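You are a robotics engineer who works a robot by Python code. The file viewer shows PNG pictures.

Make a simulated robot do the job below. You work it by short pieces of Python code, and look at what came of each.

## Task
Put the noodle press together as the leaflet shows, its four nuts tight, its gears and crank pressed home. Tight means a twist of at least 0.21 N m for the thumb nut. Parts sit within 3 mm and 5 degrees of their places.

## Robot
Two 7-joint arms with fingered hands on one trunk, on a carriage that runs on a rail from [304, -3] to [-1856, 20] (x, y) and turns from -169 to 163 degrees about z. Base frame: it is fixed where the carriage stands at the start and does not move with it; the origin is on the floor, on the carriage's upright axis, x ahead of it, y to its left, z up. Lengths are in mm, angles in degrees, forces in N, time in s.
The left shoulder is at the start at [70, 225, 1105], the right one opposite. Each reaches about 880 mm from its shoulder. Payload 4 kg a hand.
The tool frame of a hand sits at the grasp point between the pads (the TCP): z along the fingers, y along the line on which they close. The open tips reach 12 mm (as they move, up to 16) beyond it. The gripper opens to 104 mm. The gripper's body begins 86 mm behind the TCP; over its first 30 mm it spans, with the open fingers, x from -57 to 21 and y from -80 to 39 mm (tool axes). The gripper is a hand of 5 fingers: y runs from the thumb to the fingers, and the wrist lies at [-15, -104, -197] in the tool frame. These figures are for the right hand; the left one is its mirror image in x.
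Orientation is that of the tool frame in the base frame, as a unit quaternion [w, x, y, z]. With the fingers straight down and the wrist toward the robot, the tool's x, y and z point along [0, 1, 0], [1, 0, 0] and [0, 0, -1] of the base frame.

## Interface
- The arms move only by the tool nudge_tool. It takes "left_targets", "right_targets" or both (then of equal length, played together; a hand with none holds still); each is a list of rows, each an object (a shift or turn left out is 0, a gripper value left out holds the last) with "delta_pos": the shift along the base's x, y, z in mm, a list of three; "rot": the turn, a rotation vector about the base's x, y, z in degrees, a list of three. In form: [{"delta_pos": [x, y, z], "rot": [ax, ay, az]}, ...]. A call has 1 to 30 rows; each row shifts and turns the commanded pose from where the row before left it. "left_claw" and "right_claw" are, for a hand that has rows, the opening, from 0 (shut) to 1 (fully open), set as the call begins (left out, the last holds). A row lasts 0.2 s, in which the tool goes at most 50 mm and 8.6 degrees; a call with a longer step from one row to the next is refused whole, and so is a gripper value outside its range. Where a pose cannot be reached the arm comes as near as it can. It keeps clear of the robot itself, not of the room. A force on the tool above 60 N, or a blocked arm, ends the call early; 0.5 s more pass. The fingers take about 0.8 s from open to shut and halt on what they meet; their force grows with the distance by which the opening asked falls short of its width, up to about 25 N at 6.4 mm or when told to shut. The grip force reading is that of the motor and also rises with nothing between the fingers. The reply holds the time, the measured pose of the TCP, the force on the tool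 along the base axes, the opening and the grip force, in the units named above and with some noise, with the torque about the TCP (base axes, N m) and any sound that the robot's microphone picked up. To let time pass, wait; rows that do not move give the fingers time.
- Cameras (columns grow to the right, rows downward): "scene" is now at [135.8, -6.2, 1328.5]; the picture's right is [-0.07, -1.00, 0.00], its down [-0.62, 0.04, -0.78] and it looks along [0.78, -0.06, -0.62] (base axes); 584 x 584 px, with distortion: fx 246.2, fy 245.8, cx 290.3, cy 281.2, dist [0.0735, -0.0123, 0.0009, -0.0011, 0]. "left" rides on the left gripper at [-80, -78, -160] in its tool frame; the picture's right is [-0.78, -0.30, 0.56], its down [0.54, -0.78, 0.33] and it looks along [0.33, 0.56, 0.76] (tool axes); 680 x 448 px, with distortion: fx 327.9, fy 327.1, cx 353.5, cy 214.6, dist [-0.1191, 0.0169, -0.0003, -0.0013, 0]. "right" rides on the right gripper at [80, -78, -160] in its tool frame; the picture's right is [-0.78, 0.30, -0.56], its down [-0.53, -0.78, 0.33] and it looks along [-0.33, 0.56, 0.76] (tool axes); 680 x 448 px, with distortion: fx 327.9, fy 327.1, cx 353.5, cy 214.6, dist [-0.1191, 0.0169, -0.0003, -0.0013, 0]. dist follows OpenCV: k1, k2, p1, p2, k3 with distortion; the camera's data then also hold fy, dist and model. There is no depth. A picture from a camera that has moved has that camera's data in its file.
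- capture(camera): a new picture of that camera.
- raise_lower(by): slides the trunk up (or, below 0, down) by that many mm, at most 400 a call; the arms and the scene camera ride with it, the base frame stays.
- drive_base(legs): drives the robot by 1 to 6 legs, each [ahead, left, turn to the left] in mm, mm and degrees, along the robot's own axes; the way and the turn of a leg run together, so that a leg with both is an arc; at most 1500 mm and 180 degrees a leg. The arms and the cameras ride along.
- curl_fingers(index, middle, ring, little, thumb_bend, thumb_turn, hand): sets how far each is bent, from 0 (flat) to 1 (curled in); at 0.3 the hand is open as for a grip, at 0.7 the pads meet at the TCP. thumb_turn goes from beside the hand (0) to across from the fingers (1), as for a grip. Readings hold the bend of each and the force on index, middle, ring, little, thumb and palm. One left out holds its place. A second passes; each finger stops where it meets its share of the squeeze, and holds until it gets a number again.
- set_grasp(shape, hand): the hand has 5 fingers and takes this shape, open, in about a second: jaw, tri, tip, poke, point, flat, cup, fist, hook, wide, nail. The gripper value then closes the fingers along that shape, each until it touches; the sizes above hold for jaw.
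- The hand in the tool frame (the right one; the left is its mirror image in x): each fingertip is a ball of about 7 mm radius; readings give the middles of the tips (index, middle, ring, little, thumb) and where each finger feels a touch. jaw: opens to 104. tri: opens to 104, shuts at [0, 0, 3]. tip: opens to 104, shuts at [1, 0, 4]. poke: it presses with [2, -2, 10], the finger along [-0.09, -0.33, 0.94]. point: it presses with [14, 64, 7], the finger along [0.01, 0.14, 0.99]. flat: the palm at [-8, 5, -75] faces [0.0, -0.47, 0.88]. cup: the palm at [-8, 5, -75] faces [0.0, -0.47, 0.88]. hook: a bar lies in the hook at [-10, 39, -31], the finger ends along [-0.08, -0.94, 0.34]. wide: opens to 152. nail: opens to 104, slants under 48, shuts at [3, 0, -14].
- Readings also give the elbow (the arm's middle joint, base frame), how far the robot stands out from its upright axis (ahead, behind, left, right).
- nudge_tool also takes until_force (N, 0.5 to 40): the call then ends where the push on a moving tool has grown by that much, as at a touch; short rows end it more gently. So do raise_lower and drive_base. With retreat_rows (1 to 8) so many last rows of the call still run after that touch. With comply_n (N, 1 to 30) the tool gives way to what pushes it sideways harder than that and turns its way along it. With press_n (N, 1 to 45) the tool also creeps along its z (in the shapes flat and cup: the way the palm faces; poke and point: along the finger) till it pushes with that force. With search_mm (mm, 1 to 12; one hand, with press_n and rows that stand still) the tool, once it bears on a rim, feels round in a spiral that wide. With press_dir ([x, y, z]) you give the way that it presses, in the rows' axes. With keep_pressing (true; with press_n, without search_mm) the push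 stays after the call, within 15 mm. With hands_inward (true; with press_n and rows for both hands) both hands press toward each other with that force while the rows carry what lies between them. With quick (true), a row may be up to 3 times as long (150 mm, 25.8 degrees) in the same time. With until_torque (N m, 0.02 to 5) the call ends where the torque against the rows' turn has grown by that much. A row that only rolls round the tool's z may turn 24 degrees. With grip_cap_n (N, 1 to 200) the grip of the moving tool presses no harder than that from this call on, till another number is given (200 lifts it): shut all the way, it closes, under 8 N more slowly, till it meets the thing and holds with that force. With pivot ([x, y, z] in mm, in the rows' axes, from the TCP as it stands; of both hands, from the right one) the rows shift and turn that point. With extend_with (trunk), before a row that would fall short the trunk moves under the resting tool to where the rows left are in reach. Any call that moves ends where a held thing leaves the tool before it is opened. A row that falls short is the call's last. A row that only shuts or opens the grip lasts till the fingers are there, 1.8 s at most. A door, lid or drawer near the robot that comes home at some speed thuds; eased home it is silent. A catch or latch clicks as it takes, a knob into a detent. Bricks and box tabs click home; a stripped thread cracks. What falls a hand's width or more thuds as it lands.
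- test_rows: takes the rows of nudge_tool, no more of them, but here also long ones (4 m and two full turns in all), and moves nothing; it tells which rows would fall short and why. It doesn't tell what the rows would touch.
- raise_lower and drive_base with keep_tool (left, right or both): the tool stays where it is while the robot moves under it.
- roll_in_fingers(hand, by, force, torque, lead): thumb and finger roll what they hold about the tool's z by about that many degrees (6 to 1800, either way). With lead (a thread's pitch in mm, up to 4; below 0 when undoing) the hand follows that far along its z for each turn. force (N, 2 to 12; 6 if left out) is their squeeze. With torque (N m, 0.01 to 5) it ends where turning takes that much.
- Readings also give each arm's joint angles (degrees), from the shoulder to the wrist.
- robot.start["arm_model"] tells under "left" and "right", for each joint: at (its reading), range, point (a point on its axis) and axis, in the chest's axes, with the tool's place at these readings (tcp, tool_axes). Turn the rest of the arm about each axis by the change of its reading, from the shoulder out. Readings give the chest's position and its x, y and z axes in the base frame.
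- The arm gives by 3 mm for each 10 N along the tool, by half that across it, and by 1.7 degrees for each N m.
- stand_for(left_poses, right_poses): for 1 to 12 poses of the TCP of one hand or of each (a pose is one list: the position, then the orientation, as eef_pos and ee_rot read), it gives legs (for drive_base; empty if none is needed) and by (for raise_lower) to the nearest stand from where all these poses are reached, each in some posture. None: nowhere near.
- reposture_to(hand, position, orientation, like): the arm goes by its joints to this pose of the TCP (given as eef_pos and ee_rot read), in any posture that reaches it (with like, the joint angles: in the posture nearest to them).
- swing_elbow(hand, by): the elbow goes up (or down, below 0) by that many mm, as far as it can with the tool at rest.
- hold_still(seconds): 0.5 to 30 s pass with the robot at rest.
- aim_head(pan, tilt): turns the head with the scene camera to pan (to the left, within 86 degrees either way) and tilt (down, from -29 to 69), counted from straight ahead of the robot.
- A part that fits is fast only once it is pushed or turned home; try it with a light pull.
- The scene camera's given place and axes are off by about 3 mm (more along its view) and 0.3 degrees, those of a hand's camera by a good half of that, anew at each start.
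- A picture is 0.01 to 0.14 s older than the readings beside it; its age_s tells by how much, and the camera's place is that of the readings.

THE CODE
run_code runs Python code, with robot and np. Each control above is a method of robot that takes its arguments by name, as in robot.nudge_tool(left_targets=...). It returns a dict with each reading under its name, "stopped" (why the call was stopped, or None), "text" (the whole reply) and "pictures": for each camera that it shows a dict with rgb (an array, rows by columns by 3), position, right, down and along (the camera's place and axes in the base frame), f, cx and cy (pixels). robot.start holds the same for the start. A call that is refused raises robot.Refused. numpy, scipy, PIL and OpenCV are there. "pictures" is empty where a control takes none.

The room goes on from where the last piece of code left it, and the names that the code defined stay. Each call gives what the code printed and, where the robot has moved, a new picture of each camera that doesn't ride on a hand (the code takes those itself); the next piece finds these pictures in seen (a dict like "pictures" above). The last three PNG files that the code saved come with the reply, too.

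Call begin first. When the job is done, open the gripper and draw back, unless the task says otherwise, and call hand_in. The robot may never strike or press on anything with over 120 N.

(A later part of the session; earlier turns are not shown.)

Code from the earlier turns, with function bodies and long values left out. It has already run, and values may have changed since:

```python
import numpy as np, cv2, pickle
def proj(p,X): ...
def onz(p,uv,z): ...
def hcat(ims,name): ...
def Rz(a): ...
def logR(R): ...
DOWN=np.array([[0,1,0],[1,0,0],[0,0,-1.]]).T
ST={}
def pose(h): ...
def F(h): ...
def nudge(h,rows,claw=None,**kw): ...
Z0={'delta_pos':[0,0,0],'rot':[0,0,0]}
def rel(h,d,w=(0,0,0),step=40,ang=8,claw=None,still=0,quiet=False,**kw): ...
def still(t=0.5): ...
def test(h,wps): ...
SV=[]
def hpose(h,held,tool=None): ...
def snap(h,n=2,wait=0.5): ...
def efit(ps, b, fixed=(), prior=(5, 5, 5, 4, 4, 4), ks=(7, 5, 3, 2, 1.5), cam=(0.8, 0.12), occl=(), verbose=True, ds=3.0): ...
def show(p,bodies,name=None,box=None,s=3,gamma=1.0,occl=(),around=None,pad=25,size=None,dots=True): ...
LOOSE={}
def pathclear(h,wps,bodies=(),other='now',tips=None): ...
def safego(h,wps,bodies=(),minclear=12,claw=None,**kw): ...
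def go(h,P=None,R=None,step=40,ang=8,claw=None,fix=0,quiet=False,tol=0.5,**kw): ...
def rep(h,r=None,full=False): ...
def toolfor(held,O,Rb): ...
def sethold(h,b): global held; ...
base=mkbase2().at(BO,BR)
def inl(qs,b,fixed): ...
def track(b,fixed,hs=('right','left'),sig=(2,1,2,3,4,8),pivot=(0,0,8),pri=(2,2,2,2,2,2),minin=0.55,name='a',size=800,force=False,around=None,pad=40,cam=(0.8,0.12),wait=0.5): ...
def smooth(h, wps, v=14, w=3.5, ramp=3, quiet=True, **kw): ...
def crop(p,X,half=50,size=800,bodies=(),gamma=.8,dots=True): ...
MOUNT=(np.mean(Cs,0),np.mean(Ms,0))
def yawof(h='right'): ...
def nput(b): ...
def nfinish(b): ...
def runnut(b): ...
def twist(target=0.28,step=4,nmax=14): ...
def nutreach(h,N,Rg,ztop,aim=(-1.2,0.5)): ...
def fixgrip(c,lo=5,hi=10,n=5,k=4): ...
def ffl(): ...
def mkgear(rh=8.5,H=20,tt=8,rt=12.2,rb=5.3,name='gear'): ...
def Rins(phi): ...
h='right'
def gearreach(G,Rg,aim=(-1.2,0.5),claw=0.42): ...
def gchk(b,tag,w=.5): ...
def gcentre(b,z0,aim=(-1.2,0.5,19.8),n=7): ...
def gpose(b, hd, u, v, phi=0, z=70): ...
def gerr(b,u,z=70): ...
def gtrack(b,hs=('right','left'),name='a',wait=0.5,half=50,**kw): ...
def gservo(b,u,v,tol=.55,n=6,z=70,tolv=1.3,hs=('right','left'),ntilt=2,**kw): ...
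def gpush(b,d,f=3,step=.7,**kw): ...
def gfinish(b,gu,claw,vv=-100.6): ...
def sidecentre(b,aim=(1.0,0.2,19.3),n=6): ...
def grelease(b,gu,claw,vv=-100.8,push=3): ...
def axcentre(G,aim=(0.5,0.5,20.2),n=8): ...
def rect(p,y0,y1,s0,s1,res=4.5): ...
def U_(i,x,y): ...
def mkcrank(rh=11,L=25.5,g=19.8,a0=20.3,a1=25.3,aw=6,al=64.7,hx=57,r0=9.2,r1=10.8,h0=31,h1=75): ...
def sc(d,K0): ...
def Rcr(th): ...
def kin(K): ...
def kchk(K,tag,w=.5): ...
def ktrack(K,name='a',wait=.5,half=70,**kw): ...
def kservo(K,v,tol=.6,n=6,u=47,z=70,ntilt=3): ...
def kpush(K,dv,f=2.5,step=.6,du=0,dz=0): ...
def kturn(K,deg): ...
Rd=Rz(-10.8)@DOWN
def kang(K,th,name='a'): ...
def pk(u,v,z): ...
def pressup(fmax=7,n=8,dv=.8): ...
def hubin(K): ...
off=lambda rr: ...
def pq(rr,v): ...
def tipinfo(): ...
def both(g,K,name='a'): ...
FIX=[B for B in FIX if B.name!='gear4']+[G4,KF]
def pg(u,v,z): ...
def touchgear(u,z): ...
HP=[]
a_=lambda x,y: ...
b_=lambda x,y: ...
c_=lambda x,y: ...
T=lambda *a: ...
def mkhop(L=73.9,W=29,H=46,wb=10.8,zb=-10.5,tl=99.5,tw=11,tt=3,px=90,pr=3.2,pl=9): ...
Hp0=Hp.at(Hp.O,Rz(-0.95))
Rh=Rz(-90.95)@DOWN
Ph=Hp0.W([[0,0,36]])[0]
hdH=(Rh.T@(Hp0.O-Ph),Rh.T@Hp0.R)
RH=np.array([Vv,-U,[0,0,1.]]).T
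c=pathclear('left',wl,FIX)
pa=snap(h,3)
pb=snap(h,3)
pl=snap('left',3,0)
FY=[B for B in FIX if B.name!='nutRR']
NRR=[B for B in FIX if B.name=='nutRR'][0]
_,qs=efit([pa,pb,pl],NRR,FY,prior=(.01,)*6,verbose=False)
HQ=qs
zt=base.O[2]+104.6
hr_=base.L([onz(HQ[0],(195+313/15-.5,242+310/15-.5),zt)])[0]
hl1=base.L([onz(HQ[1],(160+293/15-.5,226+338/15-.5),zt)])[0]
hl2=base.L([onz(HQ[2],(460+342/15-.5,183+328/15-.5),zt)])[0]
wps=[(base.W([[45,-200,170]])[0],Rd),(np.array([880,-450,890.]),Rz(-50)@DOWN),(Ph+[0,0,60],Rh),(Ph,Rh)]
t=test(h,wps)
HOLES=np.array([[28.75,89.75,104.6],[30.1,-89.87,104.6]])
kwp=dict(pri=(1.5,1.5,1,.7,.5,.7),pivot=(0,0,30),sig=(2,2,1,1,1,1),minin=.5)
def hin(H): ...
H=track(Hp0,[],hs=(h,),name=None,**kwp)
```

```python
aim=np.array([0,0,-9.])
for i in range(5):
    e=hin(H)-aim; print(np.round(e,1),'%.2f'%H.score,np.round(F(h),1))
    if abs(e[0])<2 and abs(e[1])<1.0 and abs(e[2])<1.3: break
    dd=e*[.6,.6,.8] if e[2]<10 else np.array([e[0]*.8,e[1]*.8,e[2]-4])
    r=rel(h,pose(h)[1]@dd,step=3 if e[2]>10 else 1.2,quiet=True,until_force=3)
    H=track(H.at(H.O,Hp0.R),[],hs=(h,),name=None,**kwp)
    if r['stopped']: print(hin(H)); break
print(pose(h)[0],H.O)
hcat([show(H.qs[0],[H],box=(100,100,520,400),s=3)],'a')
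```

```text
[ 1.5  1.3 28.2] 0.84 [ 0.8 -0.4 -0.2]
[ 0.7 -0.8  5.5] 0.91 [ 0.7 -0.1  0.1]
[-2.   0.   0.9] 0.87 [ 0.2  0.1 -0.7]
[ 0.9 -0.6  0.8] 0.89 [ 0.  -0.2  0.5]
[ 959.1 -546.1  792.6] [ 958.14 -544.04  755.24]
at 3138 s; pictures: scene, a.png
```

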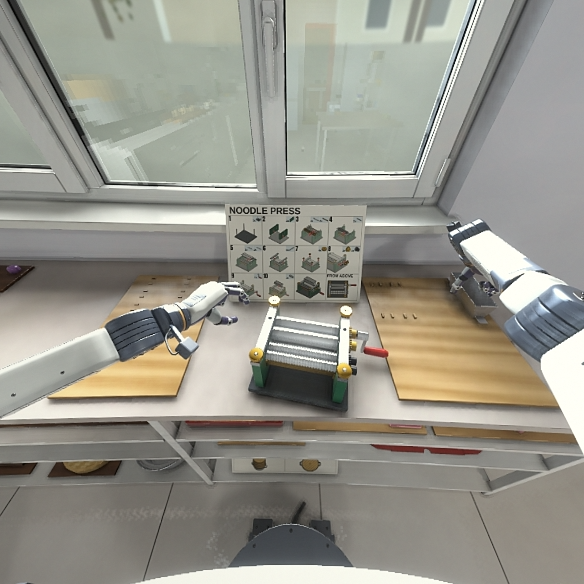

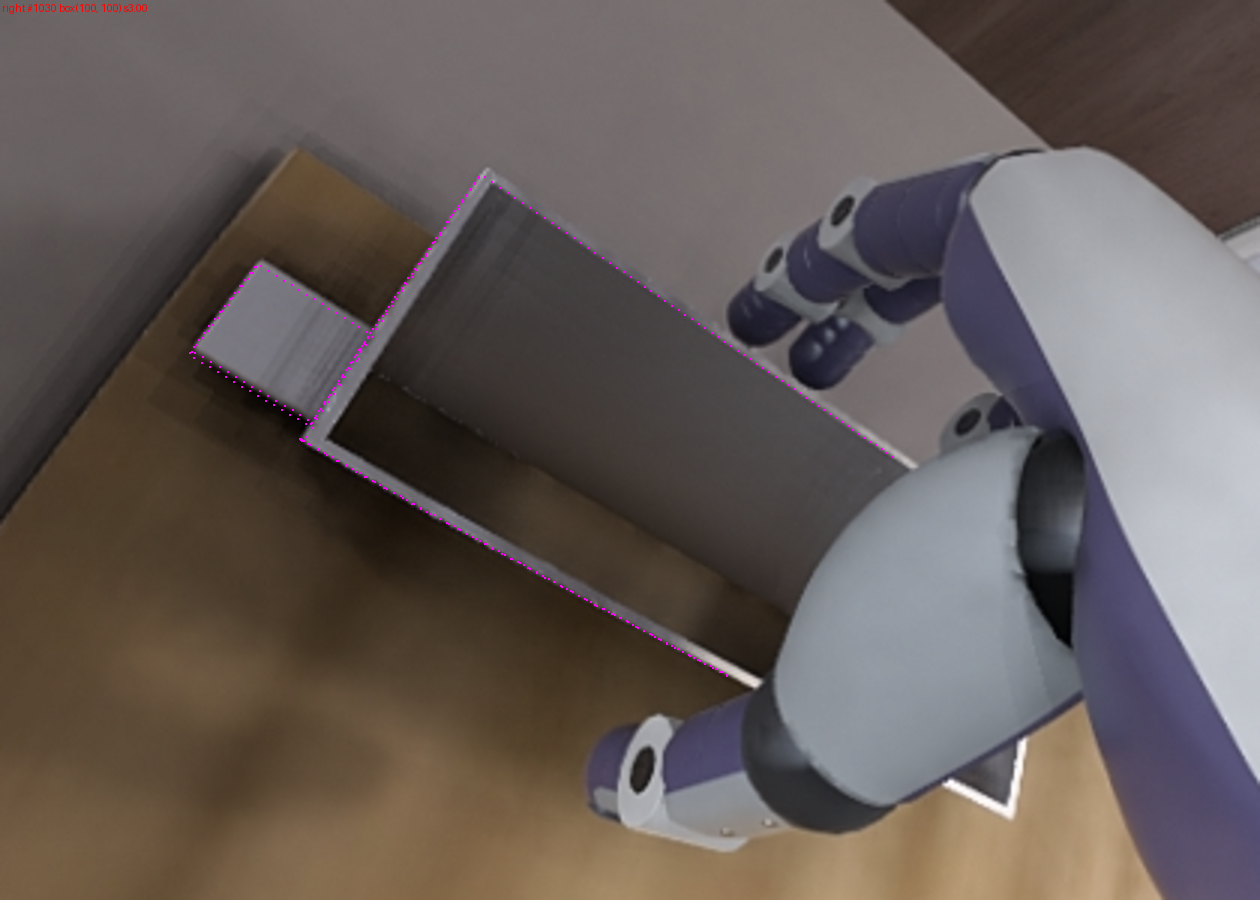

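```python
def mkhop2(t=2.0,**k):
    B=mkhop(**k); D=B.dims; L,W,Hh=D['L']-t,D['W']-t,D['H']
    for sx in (1,-1): B.seg([sx*L,-W,Hh],[sx*L,W,Hh]); B.seg([-L,sx*W,Hh],[L,sx*W,Hh])
    B.dims=dict(D,t=t); return B
PP=HP+[SV[1027],SV[1030]]
dh=mkhop2(W=29.4,L=74.1).dims
def sch(dd,K0):
    k,qs=efit(PP,mkhop2(**dd).at(K0.O,K0.R),[],prior=(1,1,1,.5,.3,.3),cam=(1.0,.12),verbose=False,ks=(3,2,1.5)); return inl(qs,k,[]),k,qs
s0,Hf,qs=sch(dh,Hp0); print(s0)
for key,st in [('W',.35),('t',.35),('L',.35),('H',.6),('tl',.4),('tw',.3),('wb',.5),('W',.2),('t',.2)]:
    for sg in (1,-1):
        d2=dict(dh); d2[key]+=sg*st; s1,k1,q1=sch(d2,Hf)
        if s1>s0+.002: dh,s0,Hf,qs=d2,s1,k1,q1; break
print(dh,s0,Hf.O,logR(Hf.R)); HM=mkhop2(**dh)
H=Hf.at(Hf.O,Hf.R); H.qs=[qs[-1]]; print(hin(H))
hcat([show(qs[-1],[Hf],box=(100,100,520,400),s=2.5),show(qs[1],[Hf],size=750,gamma=.75)],'a')
```

```text
0.8457765667574932
{'L': 74.44999999999999, 'W': 29.4, 'H': 46, 'wb': 11.3, 'zb': -10.5, 'tl': 99.9, 'tw': 11, 'tt': 3, 'px': 90, 'pr': 3.2, 'pl': 9, 't': 2.35} 0.8908892525913803 [ 958.32 -544.87  759.05] [-0.04  0.03 -1.07]
[  0.26  -1.28 -11.78]
at 3138 s; pictures: a.png
```

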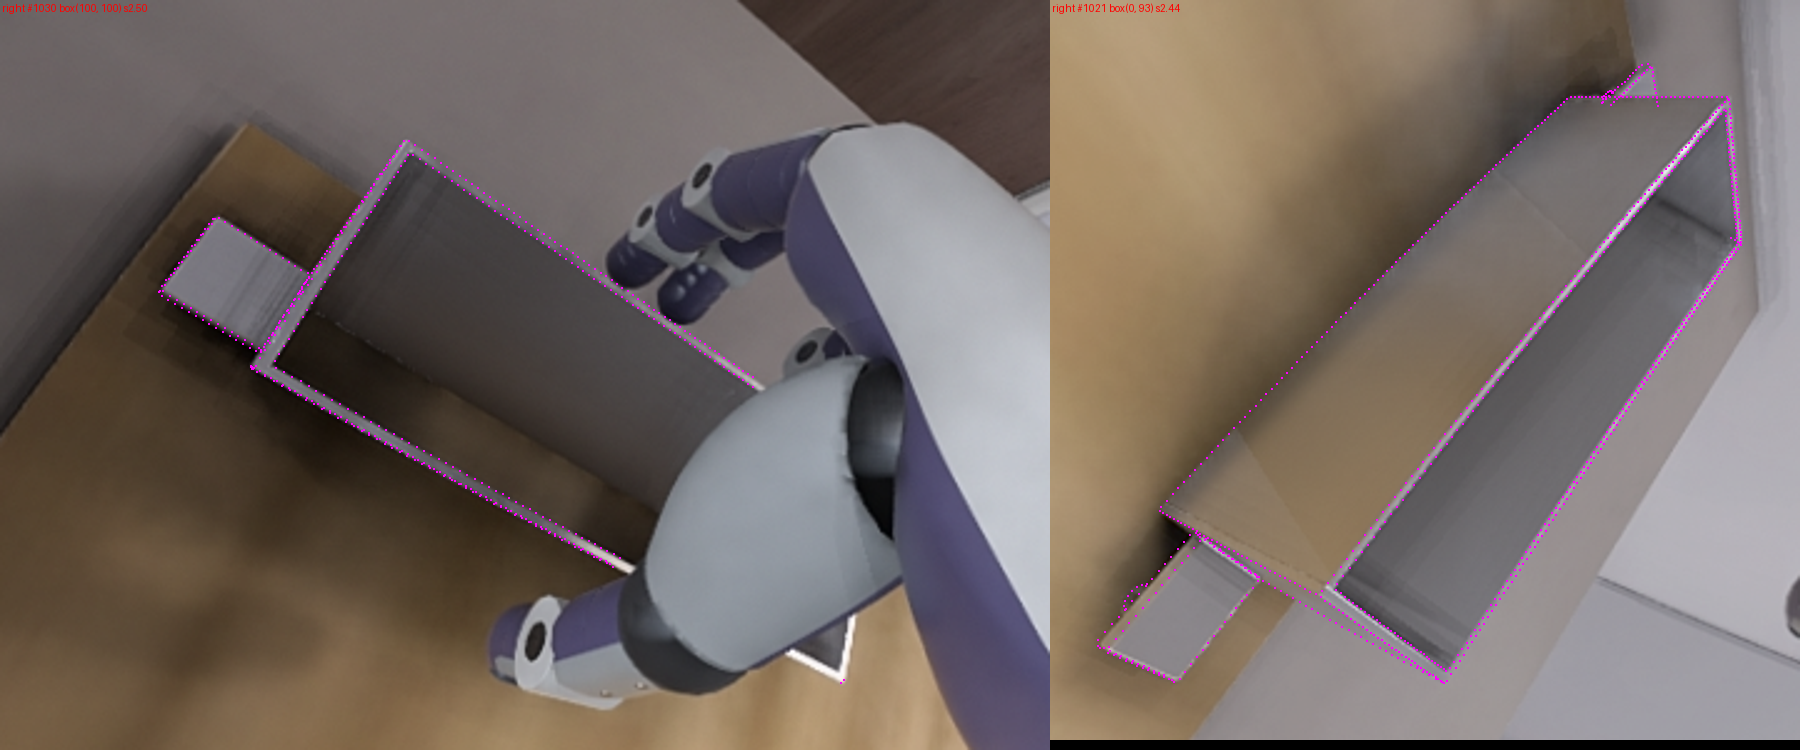

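```python
ims=[]
def hchk(H,tag,w=.5):
    H=track(H,[],hs=(h,),name=None,wait=w,pri=(1.5,1.5,1.5,3,2,2),pivot=(0,0,33),sig=(1.5,1.5,2,4,3,3),minin=.7); hd=sethold(h,H)
    print(tag,'rim in tool',np.round(hin(H),1),'rot',np.round(logR(hd[1]@hdH[1].T),1),'%.2f'%H.score,'gap',ST[h+'_finger_gap'],'ff',[ST[h+'_finger forces'][i] for i in (0,1,4)],'touch',[ST[h+'_touch'][i] for i in (0,1,4)],'F',np.round(F(h),1))
    ims.append(show(H.qs[0],[H],box=(100,100,520,400),s=2.2,gamma=.8)); return H
r=nudge(h,[Z0]*3,claw=0.64,grip_cap_n=13)
r=nudge(h,[Z0]*5,claw=0,grip_cap_n=13); rep(h,r)
H=hchk(H,'closed',0)
hd=sethold(h,H); r=rel(h,[0,0,12],step=2,quiet=True); rep(h,r)
H=hchk(H.at(*hpose(h,hd)),'lifted',.5)
hcat(ims,'a')
```

```text
r P[959.2, -545.9, 792.1] F[-0.3, -0.1, 0.2] T[0.02, -0.03, 0.0] gap 42.9 ff[6.3, 6.5, 0.0, 0.0, 12.5]
closed rim in tool [  0.1  -0.1 -12.9] rot [ 0.6 -0.5 -0.1] 0.86 gap 42.9 ff [6.3, 6.5, 12.5] touch [[9.0, 23.4, 2.7], [-9.0, 22.4, 1.8], [-0.1, -26.2, -1.6]] F [-0.3 -0.1  0.2]
r P[958.3, -544.9, 805.3] F[-0.3, -0.1, -1.6] T[0.0, 0.02, 0.02] gap 42.8 ff[6.2, 6.4, 0.0, 0.0, 12.2]
lifted rim in tool [  0.3  -0.3 -12.9] rot [ 0.5 -0.4  0.4] 0.80 gap 42.8 ff [6.2, 6.4, 12.2] touch [[8.3, 22.6, 1.8], [-8.7, 24.4, 1.6], [0.7, -26.0, -1.6]] F [-0.4 -0.6 -0.9]
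at 3143 s; pictures: scene, a.png
```

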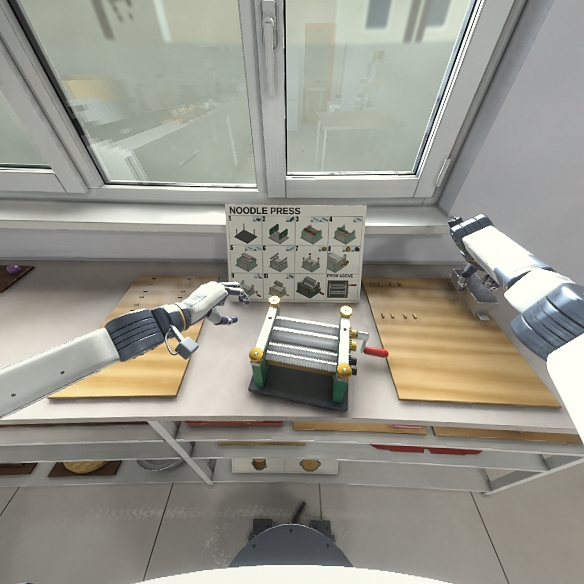

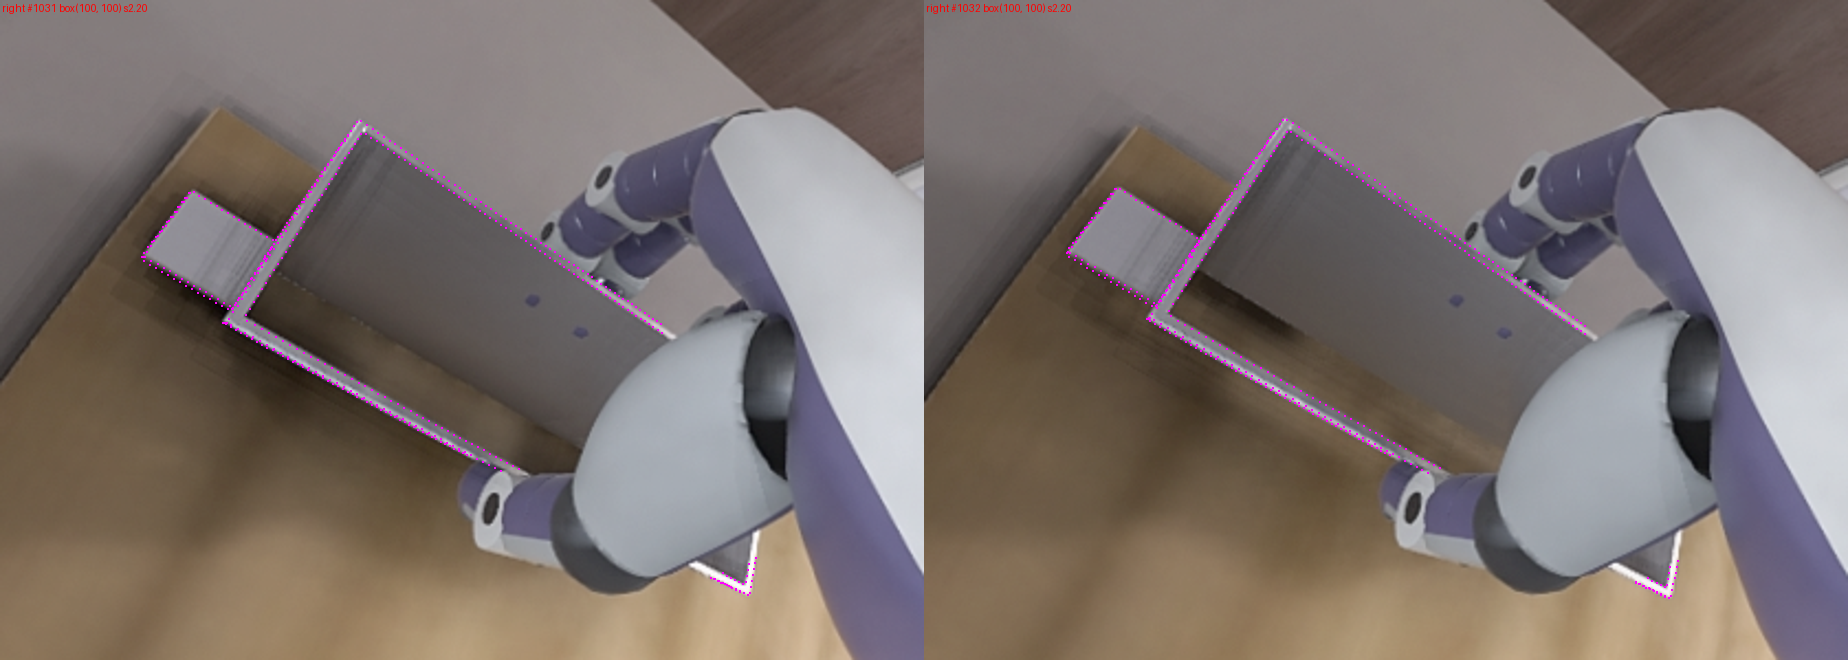

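```python
hd=sethold(h,H); P0,R0=pose(h)
RHt=Rz(0.43)@RH
W1=(np.array([900,-500,850.]),Rz(20)@R0); W2=toolfor(hd,base.W([[35,-330,128]])[0],RHt); W3=toolfor(hd,base.W([[29.4,0,128]])[0],RHt)
LOOSE_bak=list(LOOSE); LOOSE[:]=[B for B in LOOSE if B.name!='hopper']
c=pathclear(h,[W1,W2,W3],FIX); t=test(h,[W1,W2,W3]); t=(t['text'] if isinstance(t,dict) else t); print(t[:100]); assert t.startswith('every row') and c[0]>15
ST.pop('heard',None)
r=smooth(h,[W1,W2],v=15,w=4); rep(h,r); assert not r['stopped']
ims=[]; H=hchk(H.at(*hpose(h,hd)),'mid',0); assert H.score>.7
hd=sethold(h,H); W3=toolfor(hd,base.W([[29.4,0,128]])[0],RHt); print(np.round(base.L(H.W([[90,0,-9],[-90,0,-9]])),1))
r=smooth(h,[W3],v=14,w=3); rep(h,r); assert not r['stopped']
def htrack(H,name='a',wait=.5,**kw):
    k=dict(pri=(1.5,1.5,1.5,1.5,1,1),pivot=(0,0,33),sig=(2,2,2,2,2,2),minin=0.6); k.update(kw); H=track(H,FIX,hs=('right','left'),name=None,wait=wait,**k)
    e=base.L(H.W([[90,0,0],[-90,0,0]]))-HOLES; print('pins(left,right) du,dv,dz',np.round(e,2).tolist(),'rot',np.round(logR(RHt.T@H.R),1),'inl %.2f'%H.score,'F',np.round(base.R.T@F(h),1),[ST[h+'_finger forces'][i] for i in (0,1,4)],ST.pop('heard',None))
    if name: hcat([show(H.qs[0],[H]+FIX,box=(100,100,520,420),s=2.3,gamma=.8),crop(H.qs[1],base.W([[30,88,112]])[0],48,736,[H]+FIX)],name)
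    return H
H=htrack(H.at(*hpose(h,hd))); print(ST['right_joint angles'])
```

```text
Traceback (most recent call last):
  File "code445", line 4, in <module>
    LOOSE_bak=list(LOOSE); LOOSE[:]=[B for B in LOOSE if B.name!='hopper']
                                                         ^^^^^^
AttributeError: 'str' object has no attribute 'name'
at 3143 s; pictures: none, as the robot has not moved
```

```python
print(type(LOOSE),list(LOOSE)); LOOSE.pop('hopper',None)
c=pathclear(h,[W1,W2,W3],FIX); t=test(h,[W1,W2,W3]); t=(t['text'] if isinstance(t,dict) else t); print(t[:100]); assert t.startswith('every row') and c[0]>15
ST.pop('heard',None)
r=smooth(h,[W1,W2],v=15,w=4); rep(h,r); assert not r['stopped']
ims=[]; H=hchk(H.at(*hpose(h,hd)),'mid',0); assert H.score>.7
hd=sethold(h,H); W3=toolfor(hd,base.W([[29.4,0,128]])[0],RHt); print(np.round(base.L(H.W([[90,0,-9],[-90,0,-9]])),1))
r=smooth(h,[W3],v=14,w=3); rep(h,r); assert not r['stopped']
def htrack(H,name='a',wait=.5,**kw):
    k=dict(pri=(1.5,1.5,1.5,1.5,1,1),pivot=(0,0,33),sig=(2,2,2,2,2,2),minin=0.6); k.update(kw); H=track(H,FIX,hs=('right','left'),name=None,wait=wait,**k)
    e=base.L(H.W([[90,0,0],[-90,0,0]]))-HOLES; print('pins(left,right) du,dv,dz',np.round(e,2).tolist(),'rot',np.round(logR(RHt.T@H.R),1),'inl %.2f'%H.score,'F',np.round(base.R.T@F(h),1),[ST[h+'_finger forces'][i] for i in (0,1,4)],ST.pop('heard',None))
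    if name: hcat([show(H.qs[0],[H]+FIX,box=(100,100,520,420),s=2.3,gamma=.8),crop(H.qs[1],base.W([[30,88,112]])[0],48,736,[H]+FIX)],name)
    return H
H=htrack(H.at(*hpose(h,hd))); print(ST['right_joint angles'])
```

```text
<class 'dict'> ['rightparts', 'hopper']
path {'base': 31.0, 'topbarR': 43.3, 'nutRR': 30.9, 'plate': 55.7} ikerr 0.0 q [  75.   24.  -75.  117.   43. -107.   90.]
every row is in reach
right fingertips at the last pose, as now bent (base frame): [[802.0, -32.0, 9
r P[716.5, -362.3, 917.8] F[-0.5, 0.6, -0.8] T[-0.02, 0.01, -0.04] gap 40.3 ff[6.8, 5.8, 0.0, 0.0, 12.2]
mid rim in tool [  0.8   0.2 -12.7] rot [-0.3 -2.1  0. ] 0.77 gap 40.3 ff [6.8, 5.8, 12.2] touch [[9.9, 22.8, 3.0], [-8.6, 22.7, 2.1], [0.1, -25.9, -2.5]] F [-0.5  0.6 -0.8]
[[  36.3 -241.8  113.9]
 [  38.1 -421.7  119.6]]
r P[770.6, -35.7, 921.1] F[-0.2, 0.4, -0.8] T[0.02, 0.01, -0.02] gap 40.7 ff[6.7, 5.9, 0.0, 0.0, 12.2]
pins(left,right) du,dv,dz [[-2.75, 1.21, 26.8], [-2.33, 0.86, 23.78]] rot [ 0.7 -1.   0.1] inl 0.73 F [-0.4  0.1 -1.2] [6.7, 5.9, 12.2] None
[79.0, 25.0, -77.8, 117.6, 47.1, -104.1, 93.5]
at 3156 s; pictures: scene, a.png
```

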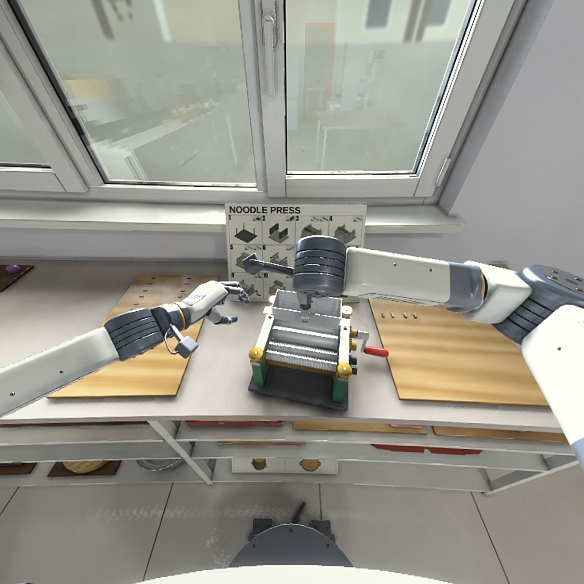

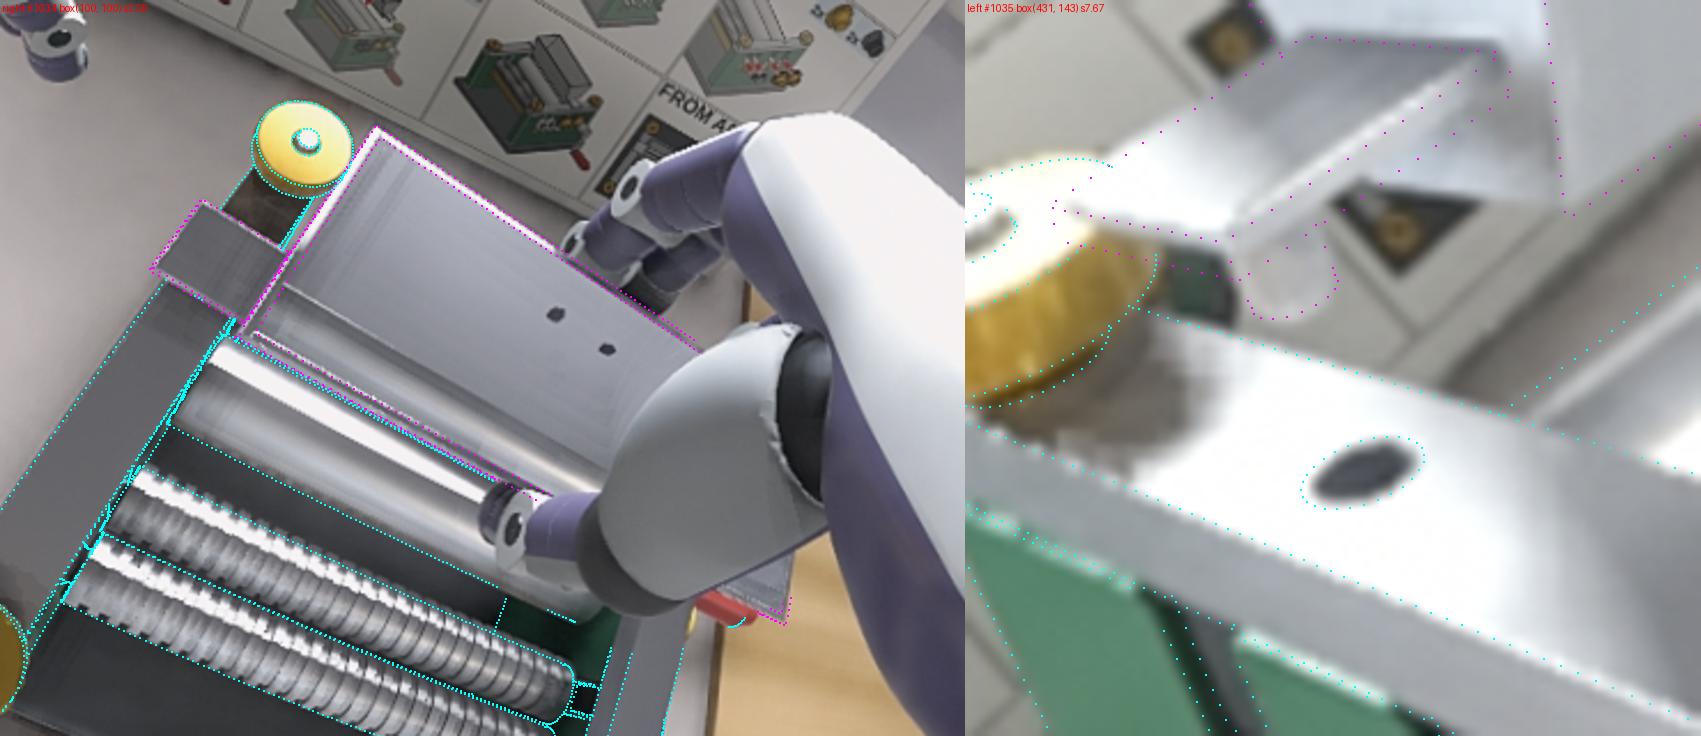

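```python
def hservo(H,dz,tol=.7,n=5):
    for i in range(n+1):
        e=base.L(H.W([[90,0,0],[-90,0,0]]))-HOLES-[0,0,dz]; w=logR(RHt@H.R.T)
        if np.abs(e[:,:2]).max()<tol and np.abs(e[:,2]).max()<1.5 and np.abs(w).max()<1.5: H.ok=True; return H
        if i==n: break
        hd=sethold(h,H); em=e.mean(0); g=.9 if np.linalg.norm(em)>3 else .6; w=w*.7
        dd=-base.R@em*g-np.cross(np.radians(w),H.O-pose(h)[0])
        r=rel(h,dd,w,step=2,ang=.7,quiet=True,until_force=3)
        H=htrack(H.at(*hpose(h,hd)))
        if r['stopped'] or H.score<.55: print('halted'); break
    H.ok=False; return H
H=hservo(H,12.5); print(H.ok)
```

```text
pins(left,right) du,dv,dz [[1.38, 0.79, 15.21], [2.61, 0.46, 11.92]] rot [ 0.3 -1.   0.4] inl 0.72 F [-0.5  1.1 -0.5] [6.8, 6.0, 12.2] None
pins(left,right) du,dv,dz [[1.18, -0.01, 13.01], [-0.69, -0.39, 13.64]] rot [ 0.9  0.2 -0.6] inl 0.78 F [ 0.3 -0.4 -1.2] [6.7, 6.0, 12.2] None
pins(left,right) du,dv,dz [[1.81, -2.2, 12.55], [1.14, -2.57, 10.87]] rot [-0.3 -0.5 -0.2] inl 0.65 F [ 0.5 -0.1 -0.3] [6.8, 5.9, 12.2] None
pins(left,right) du,dv,dz [[-2.13, 0.84, 12.32], [-0.38, 0.49, 12.13]] rot [-0.1 -0.1  0.6] inl 0.66 F [-0.5 -0.1 -1.8] [6.8, 5.9, 12.1] None
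pins(left,right) du,dv,dz [[-0.28, 1.03, 11.97], [-0.34, 0.65, 12.87]] rot [ 0.3  0.3 -0. ] inl 0.73 F [-0.3  0.9 -0.6] [6.7, 5.9, 12.2] None
False
at 3163 s; pictures: scene, a.png
```

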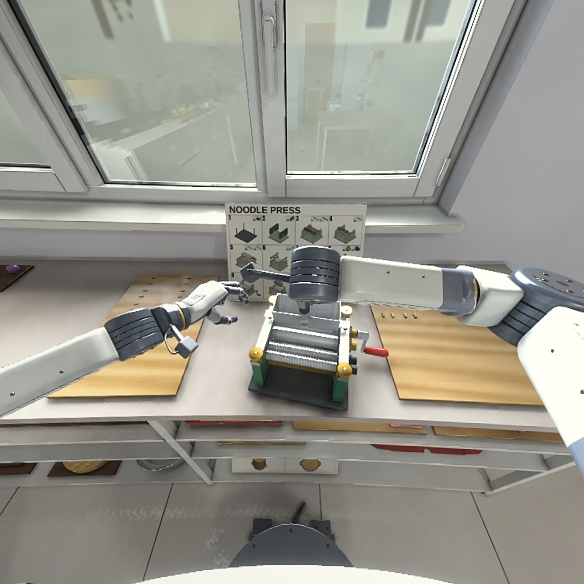

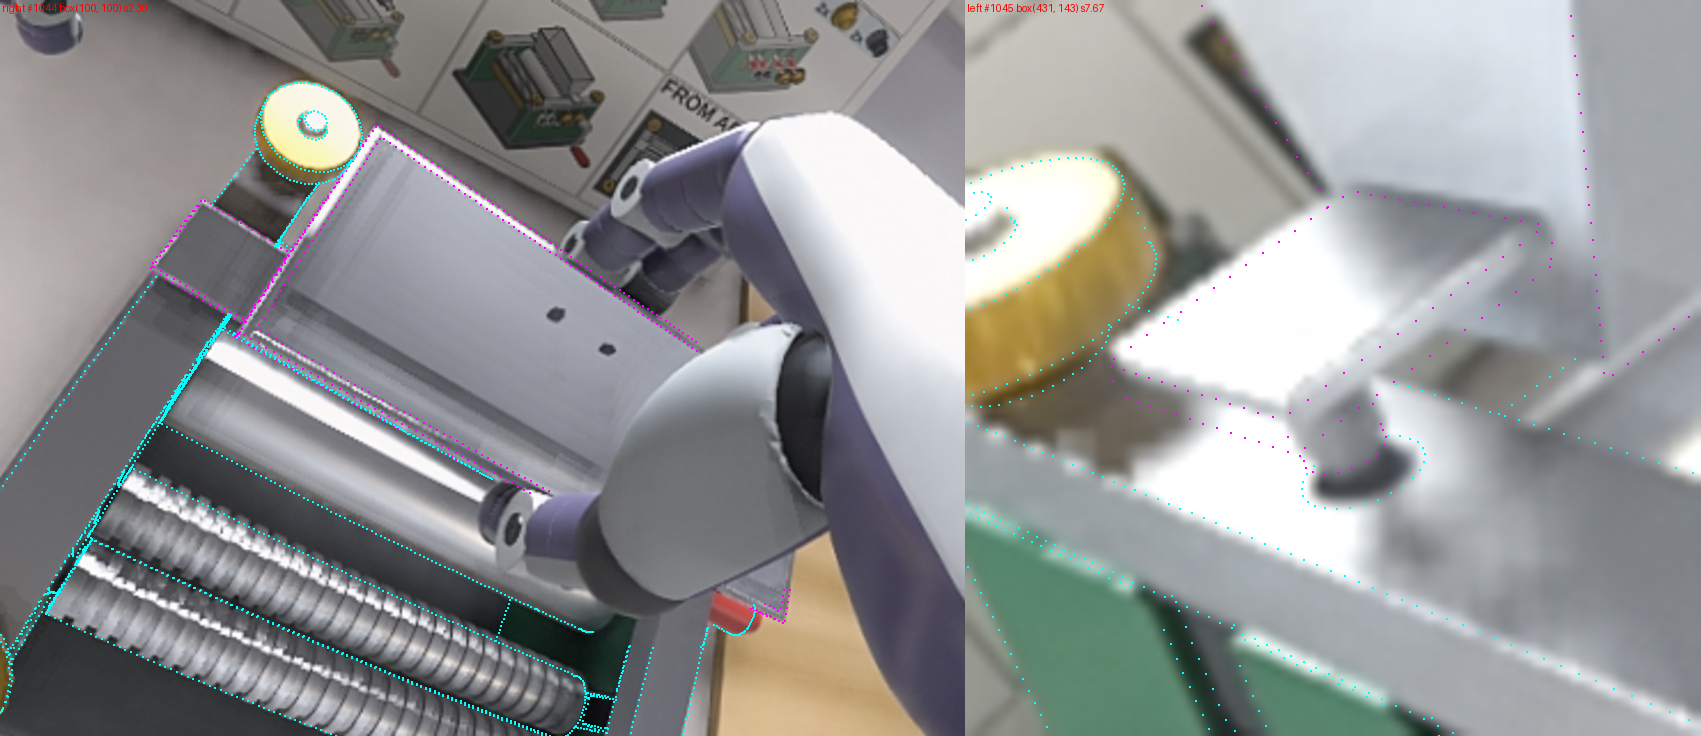

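```python
hd=sethold(h,H); r=rel(h,base.R@[0,-.5,-7],step=.6,until_force=2.5,quiet=True); still(.5); print(bool(r['stopped']),np.round(base.R.T@np.array(ST[h+'_mean force']),1))
H=htrack(H.at(*hpose(h,hd)),wait=0)
```

```text
r P[772.6, -35.2, 900.3] F[-0.4, -1.0, 0.0] T[0.01, -0.01, -0.01] gap 35.2 ff[5.9, 4.7, 0.0, 0.0, 10.8]
   STOP=stopped in row 12 (right hand) by asked force :: 
True [ 0.3 -0.9 -0.4]
pins(left,right) du,dv,dz [[-0.79, 0.75, 7.61], [0.17, 0.39, 8.45]] rot [0.3 0.3 0.3] inl 0.65 F [-0.4 -1.2 -1.2] [6.0, 4.7, 10.7] None
at 3167 s; pictures: scene, a.png
```

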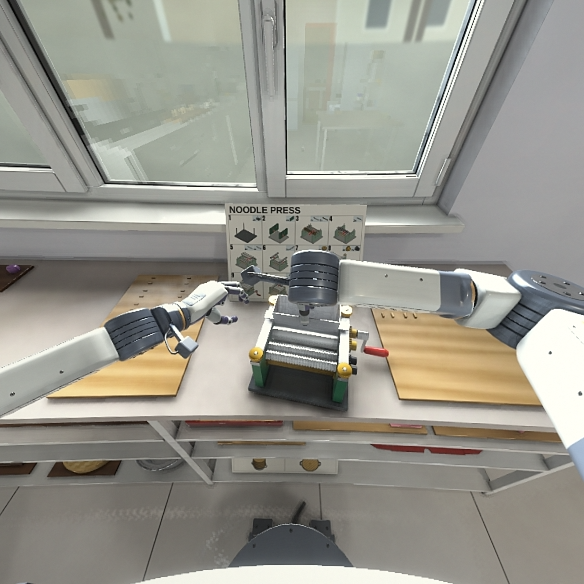

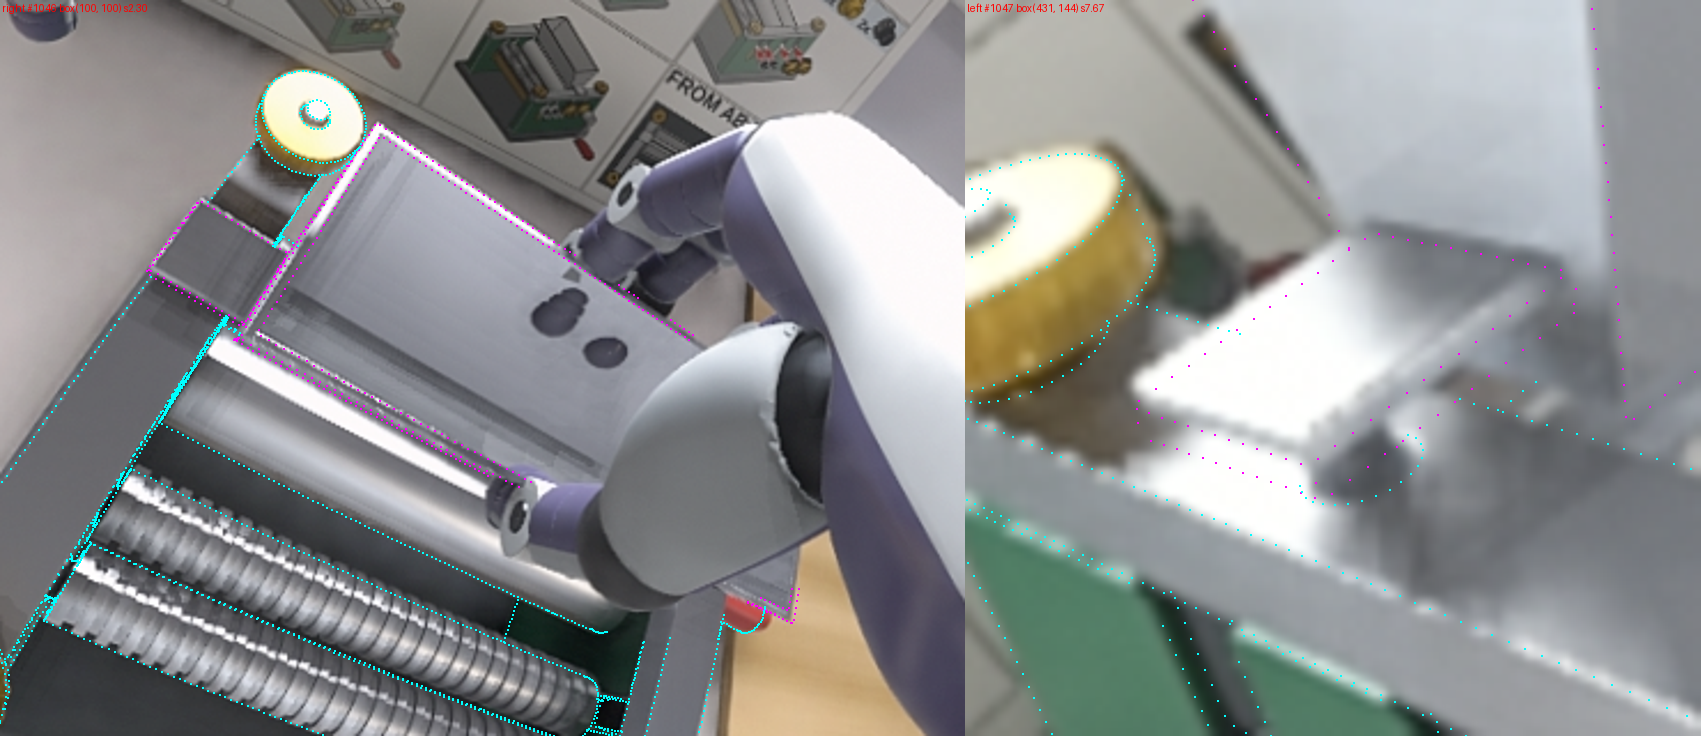

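```python
r=nudge(h,[Z0]*3,claw=0,grip_cap_n=8); rep(h,r)
hd=sethold(h,H); r=rel(h,base.R@[0.2,-1.0,-4],step=.6,until_force=3,quiet=True); still(.5); print(bool(r['stopped']),np.round(base.R.T@np.array(ST[h+'_mean force']),1),ST[h+'_finger_gap'])
H=htrack(H.at(*hpose(h,hd)),wait=0)
```

```text
r P[772.6, -35.5, 900.4] F[0.8, -1.4, 1.1] T[0.01, -0.01, -0.01] gap 33.9 ff[4.2, 3.0, 0.0, 0.0, 7.3]
False [ 0.5 -2.4  0.8] 34.6
pins(left,right) du,dv,dz [[-1.67, 0.4, 8.4], [0.68, 0.1, 4.36]] rot [-1.1 -1.3  0.7] inl 0.65 F [ 0.3 -2.8  1.1] [3.8, 3.1, 6.2] None
at 3170 s; pictures: scene, a.png
```

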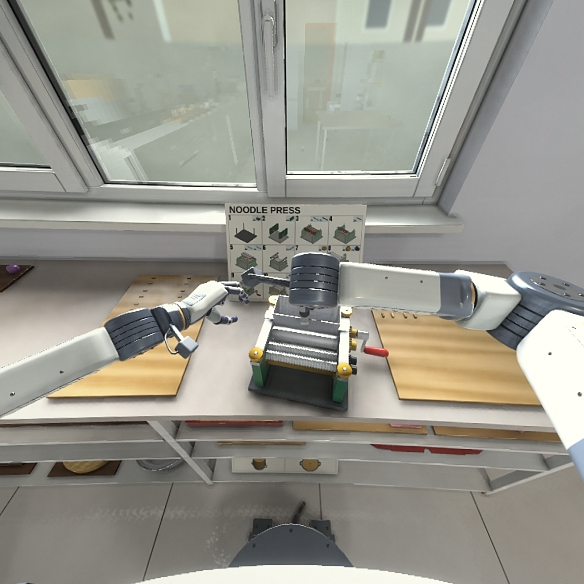

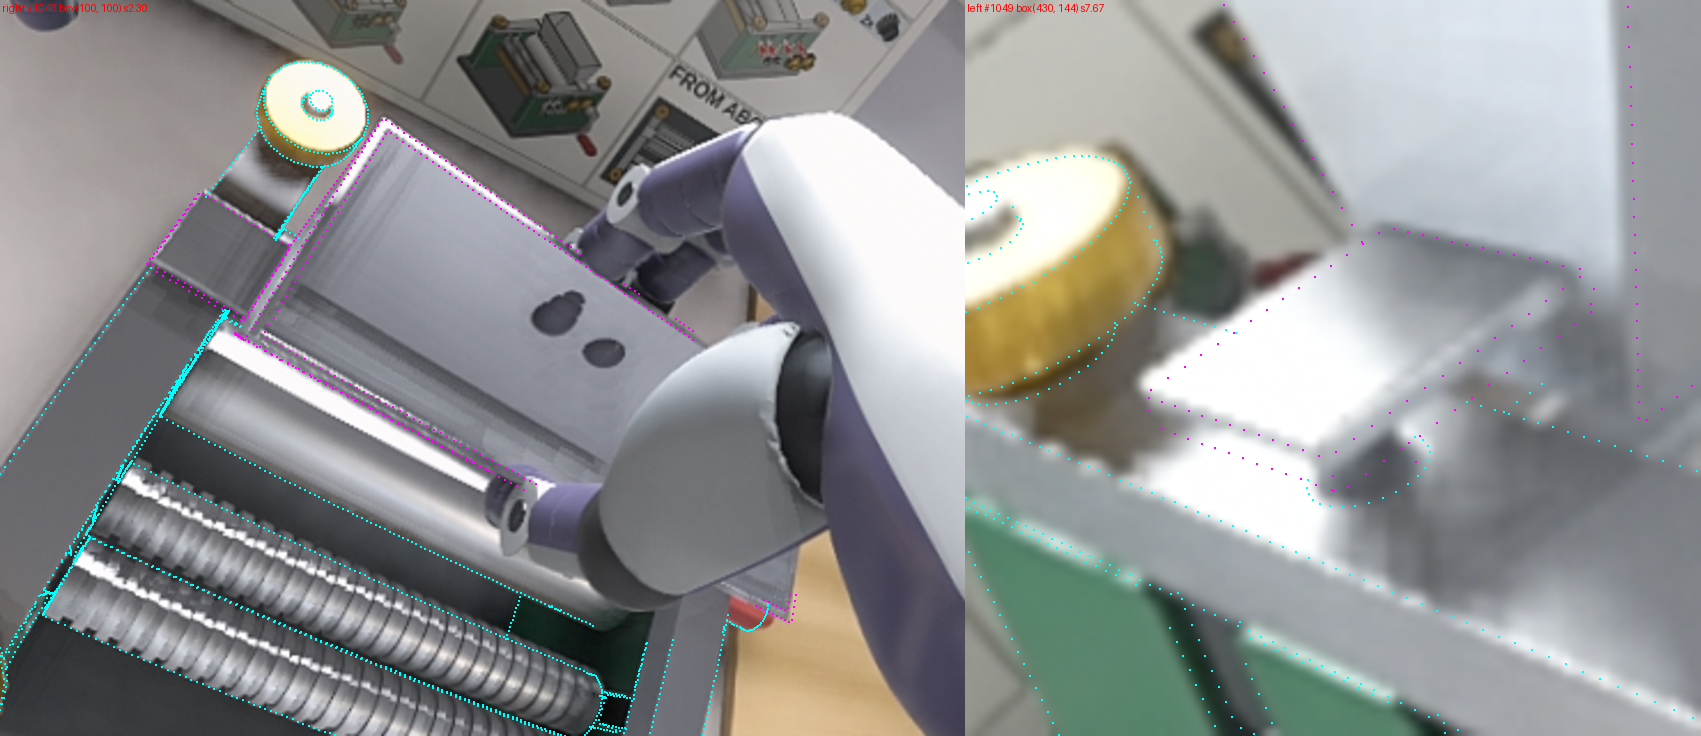

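```python
hd=sethold(h,H); r=rel(h,base.R@[0.6,-1.4,0.3],[0,0,-.35],step=.4,ang=.1,until_force=3,quiet=True); still(.5); print(bool(r['stopped']),np.round(base.R.T@np.array(ST[h+'_mean force']),1),ST[h+'_finger_gap'],ST[h+'_torque'])
H=htrack(H.at(*hpose(h,hd)),wait=0)
```

```text
False [ 0.1 -0.2 -1.1] 34.2 [-0.01, 0.0, 0.05]
pins(left,right) du,dv,dz [[1.52, -0.66, 6.92], [0.69, -1.01, 3.78]] rot [-1.1 -1.  -0.3] inl 0.68 F [ 0.7  0.6 -1.2] [3.9, 2.7, 6.4] None
at 3172 s; pictures: scene, a.png
```

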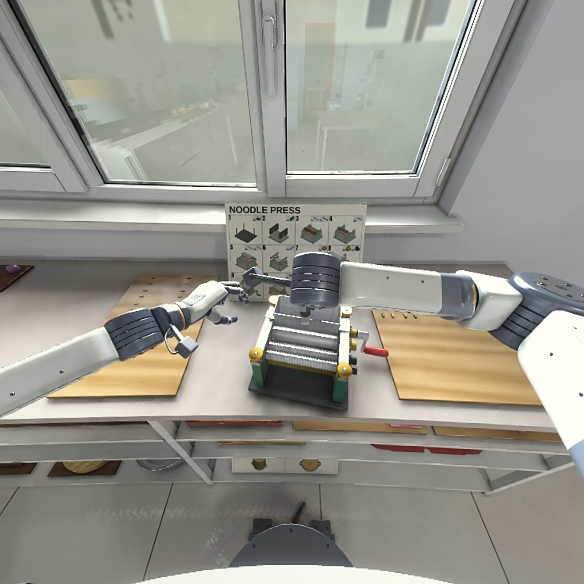

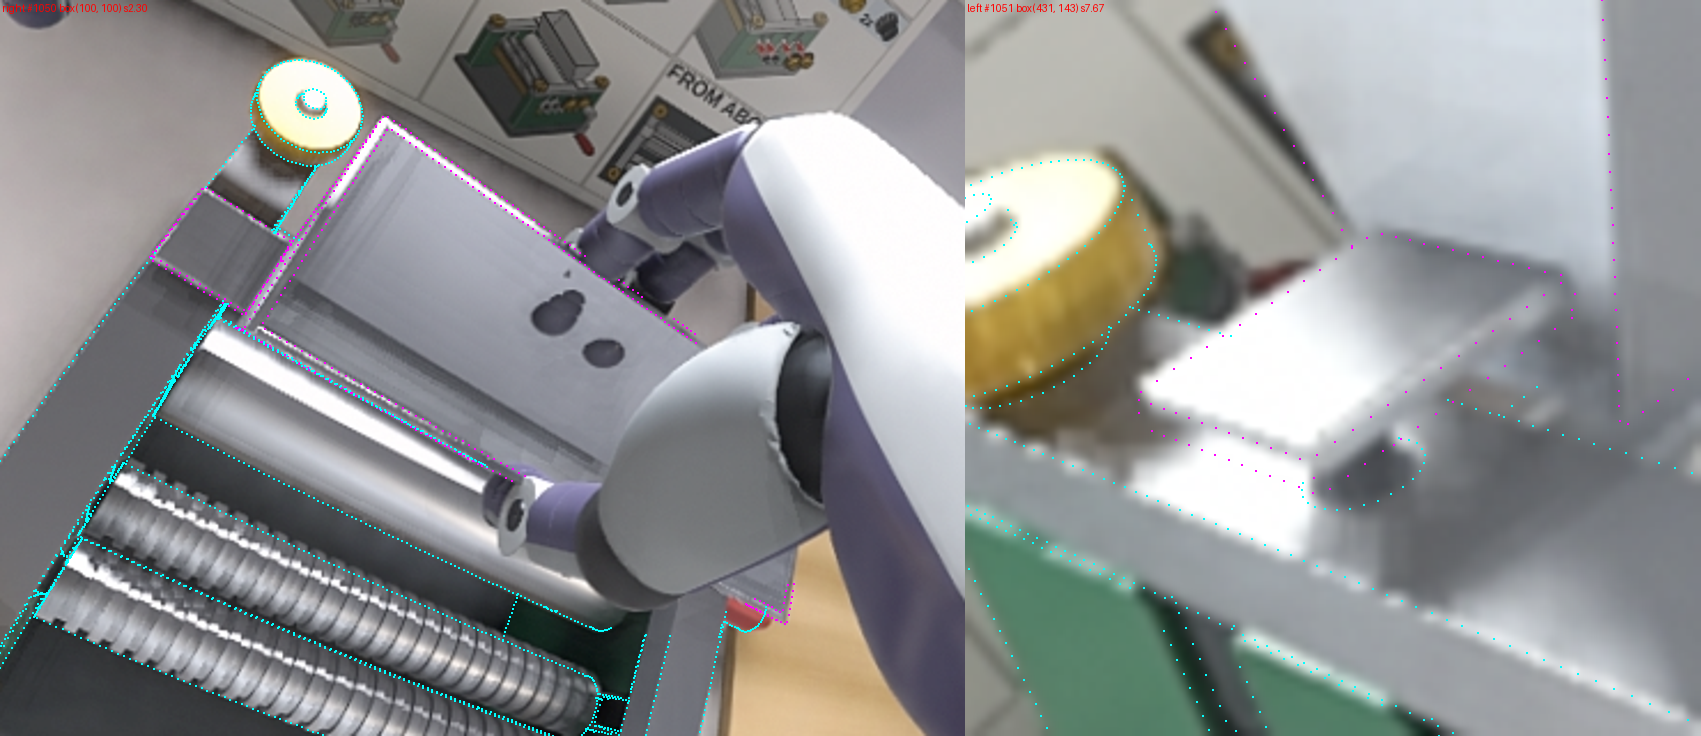

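```python
hd=sethold(h,H); r=rel(h,base.R@[-0.3,0,-8],step=.6,until_force=3.5,quiet=True); still(.5); print(bool(r['stopped']),np.round(base.R.T@np.array(ST[h+'_mean force']),1),ST[h+'_finger_gap'],ST[h+'_torque'])
H=htrack(H.at(*hpose(h,hd)),wait=0)
```

```text
False [0.1 1.  0.7] 35.0 [-0.02, 0.05, 0.0]
pins(left,right) du,dv,dz [[-0.13, -0.6, -1.47], [-0.87, -0.98, -1.37]] rot [-0.4  0.  -0.2] inl 0.69 F [1.1 1.  0.5] [3.7, 2.9, 5.9] None
at 3175 s; pictures: scene, a.png
```

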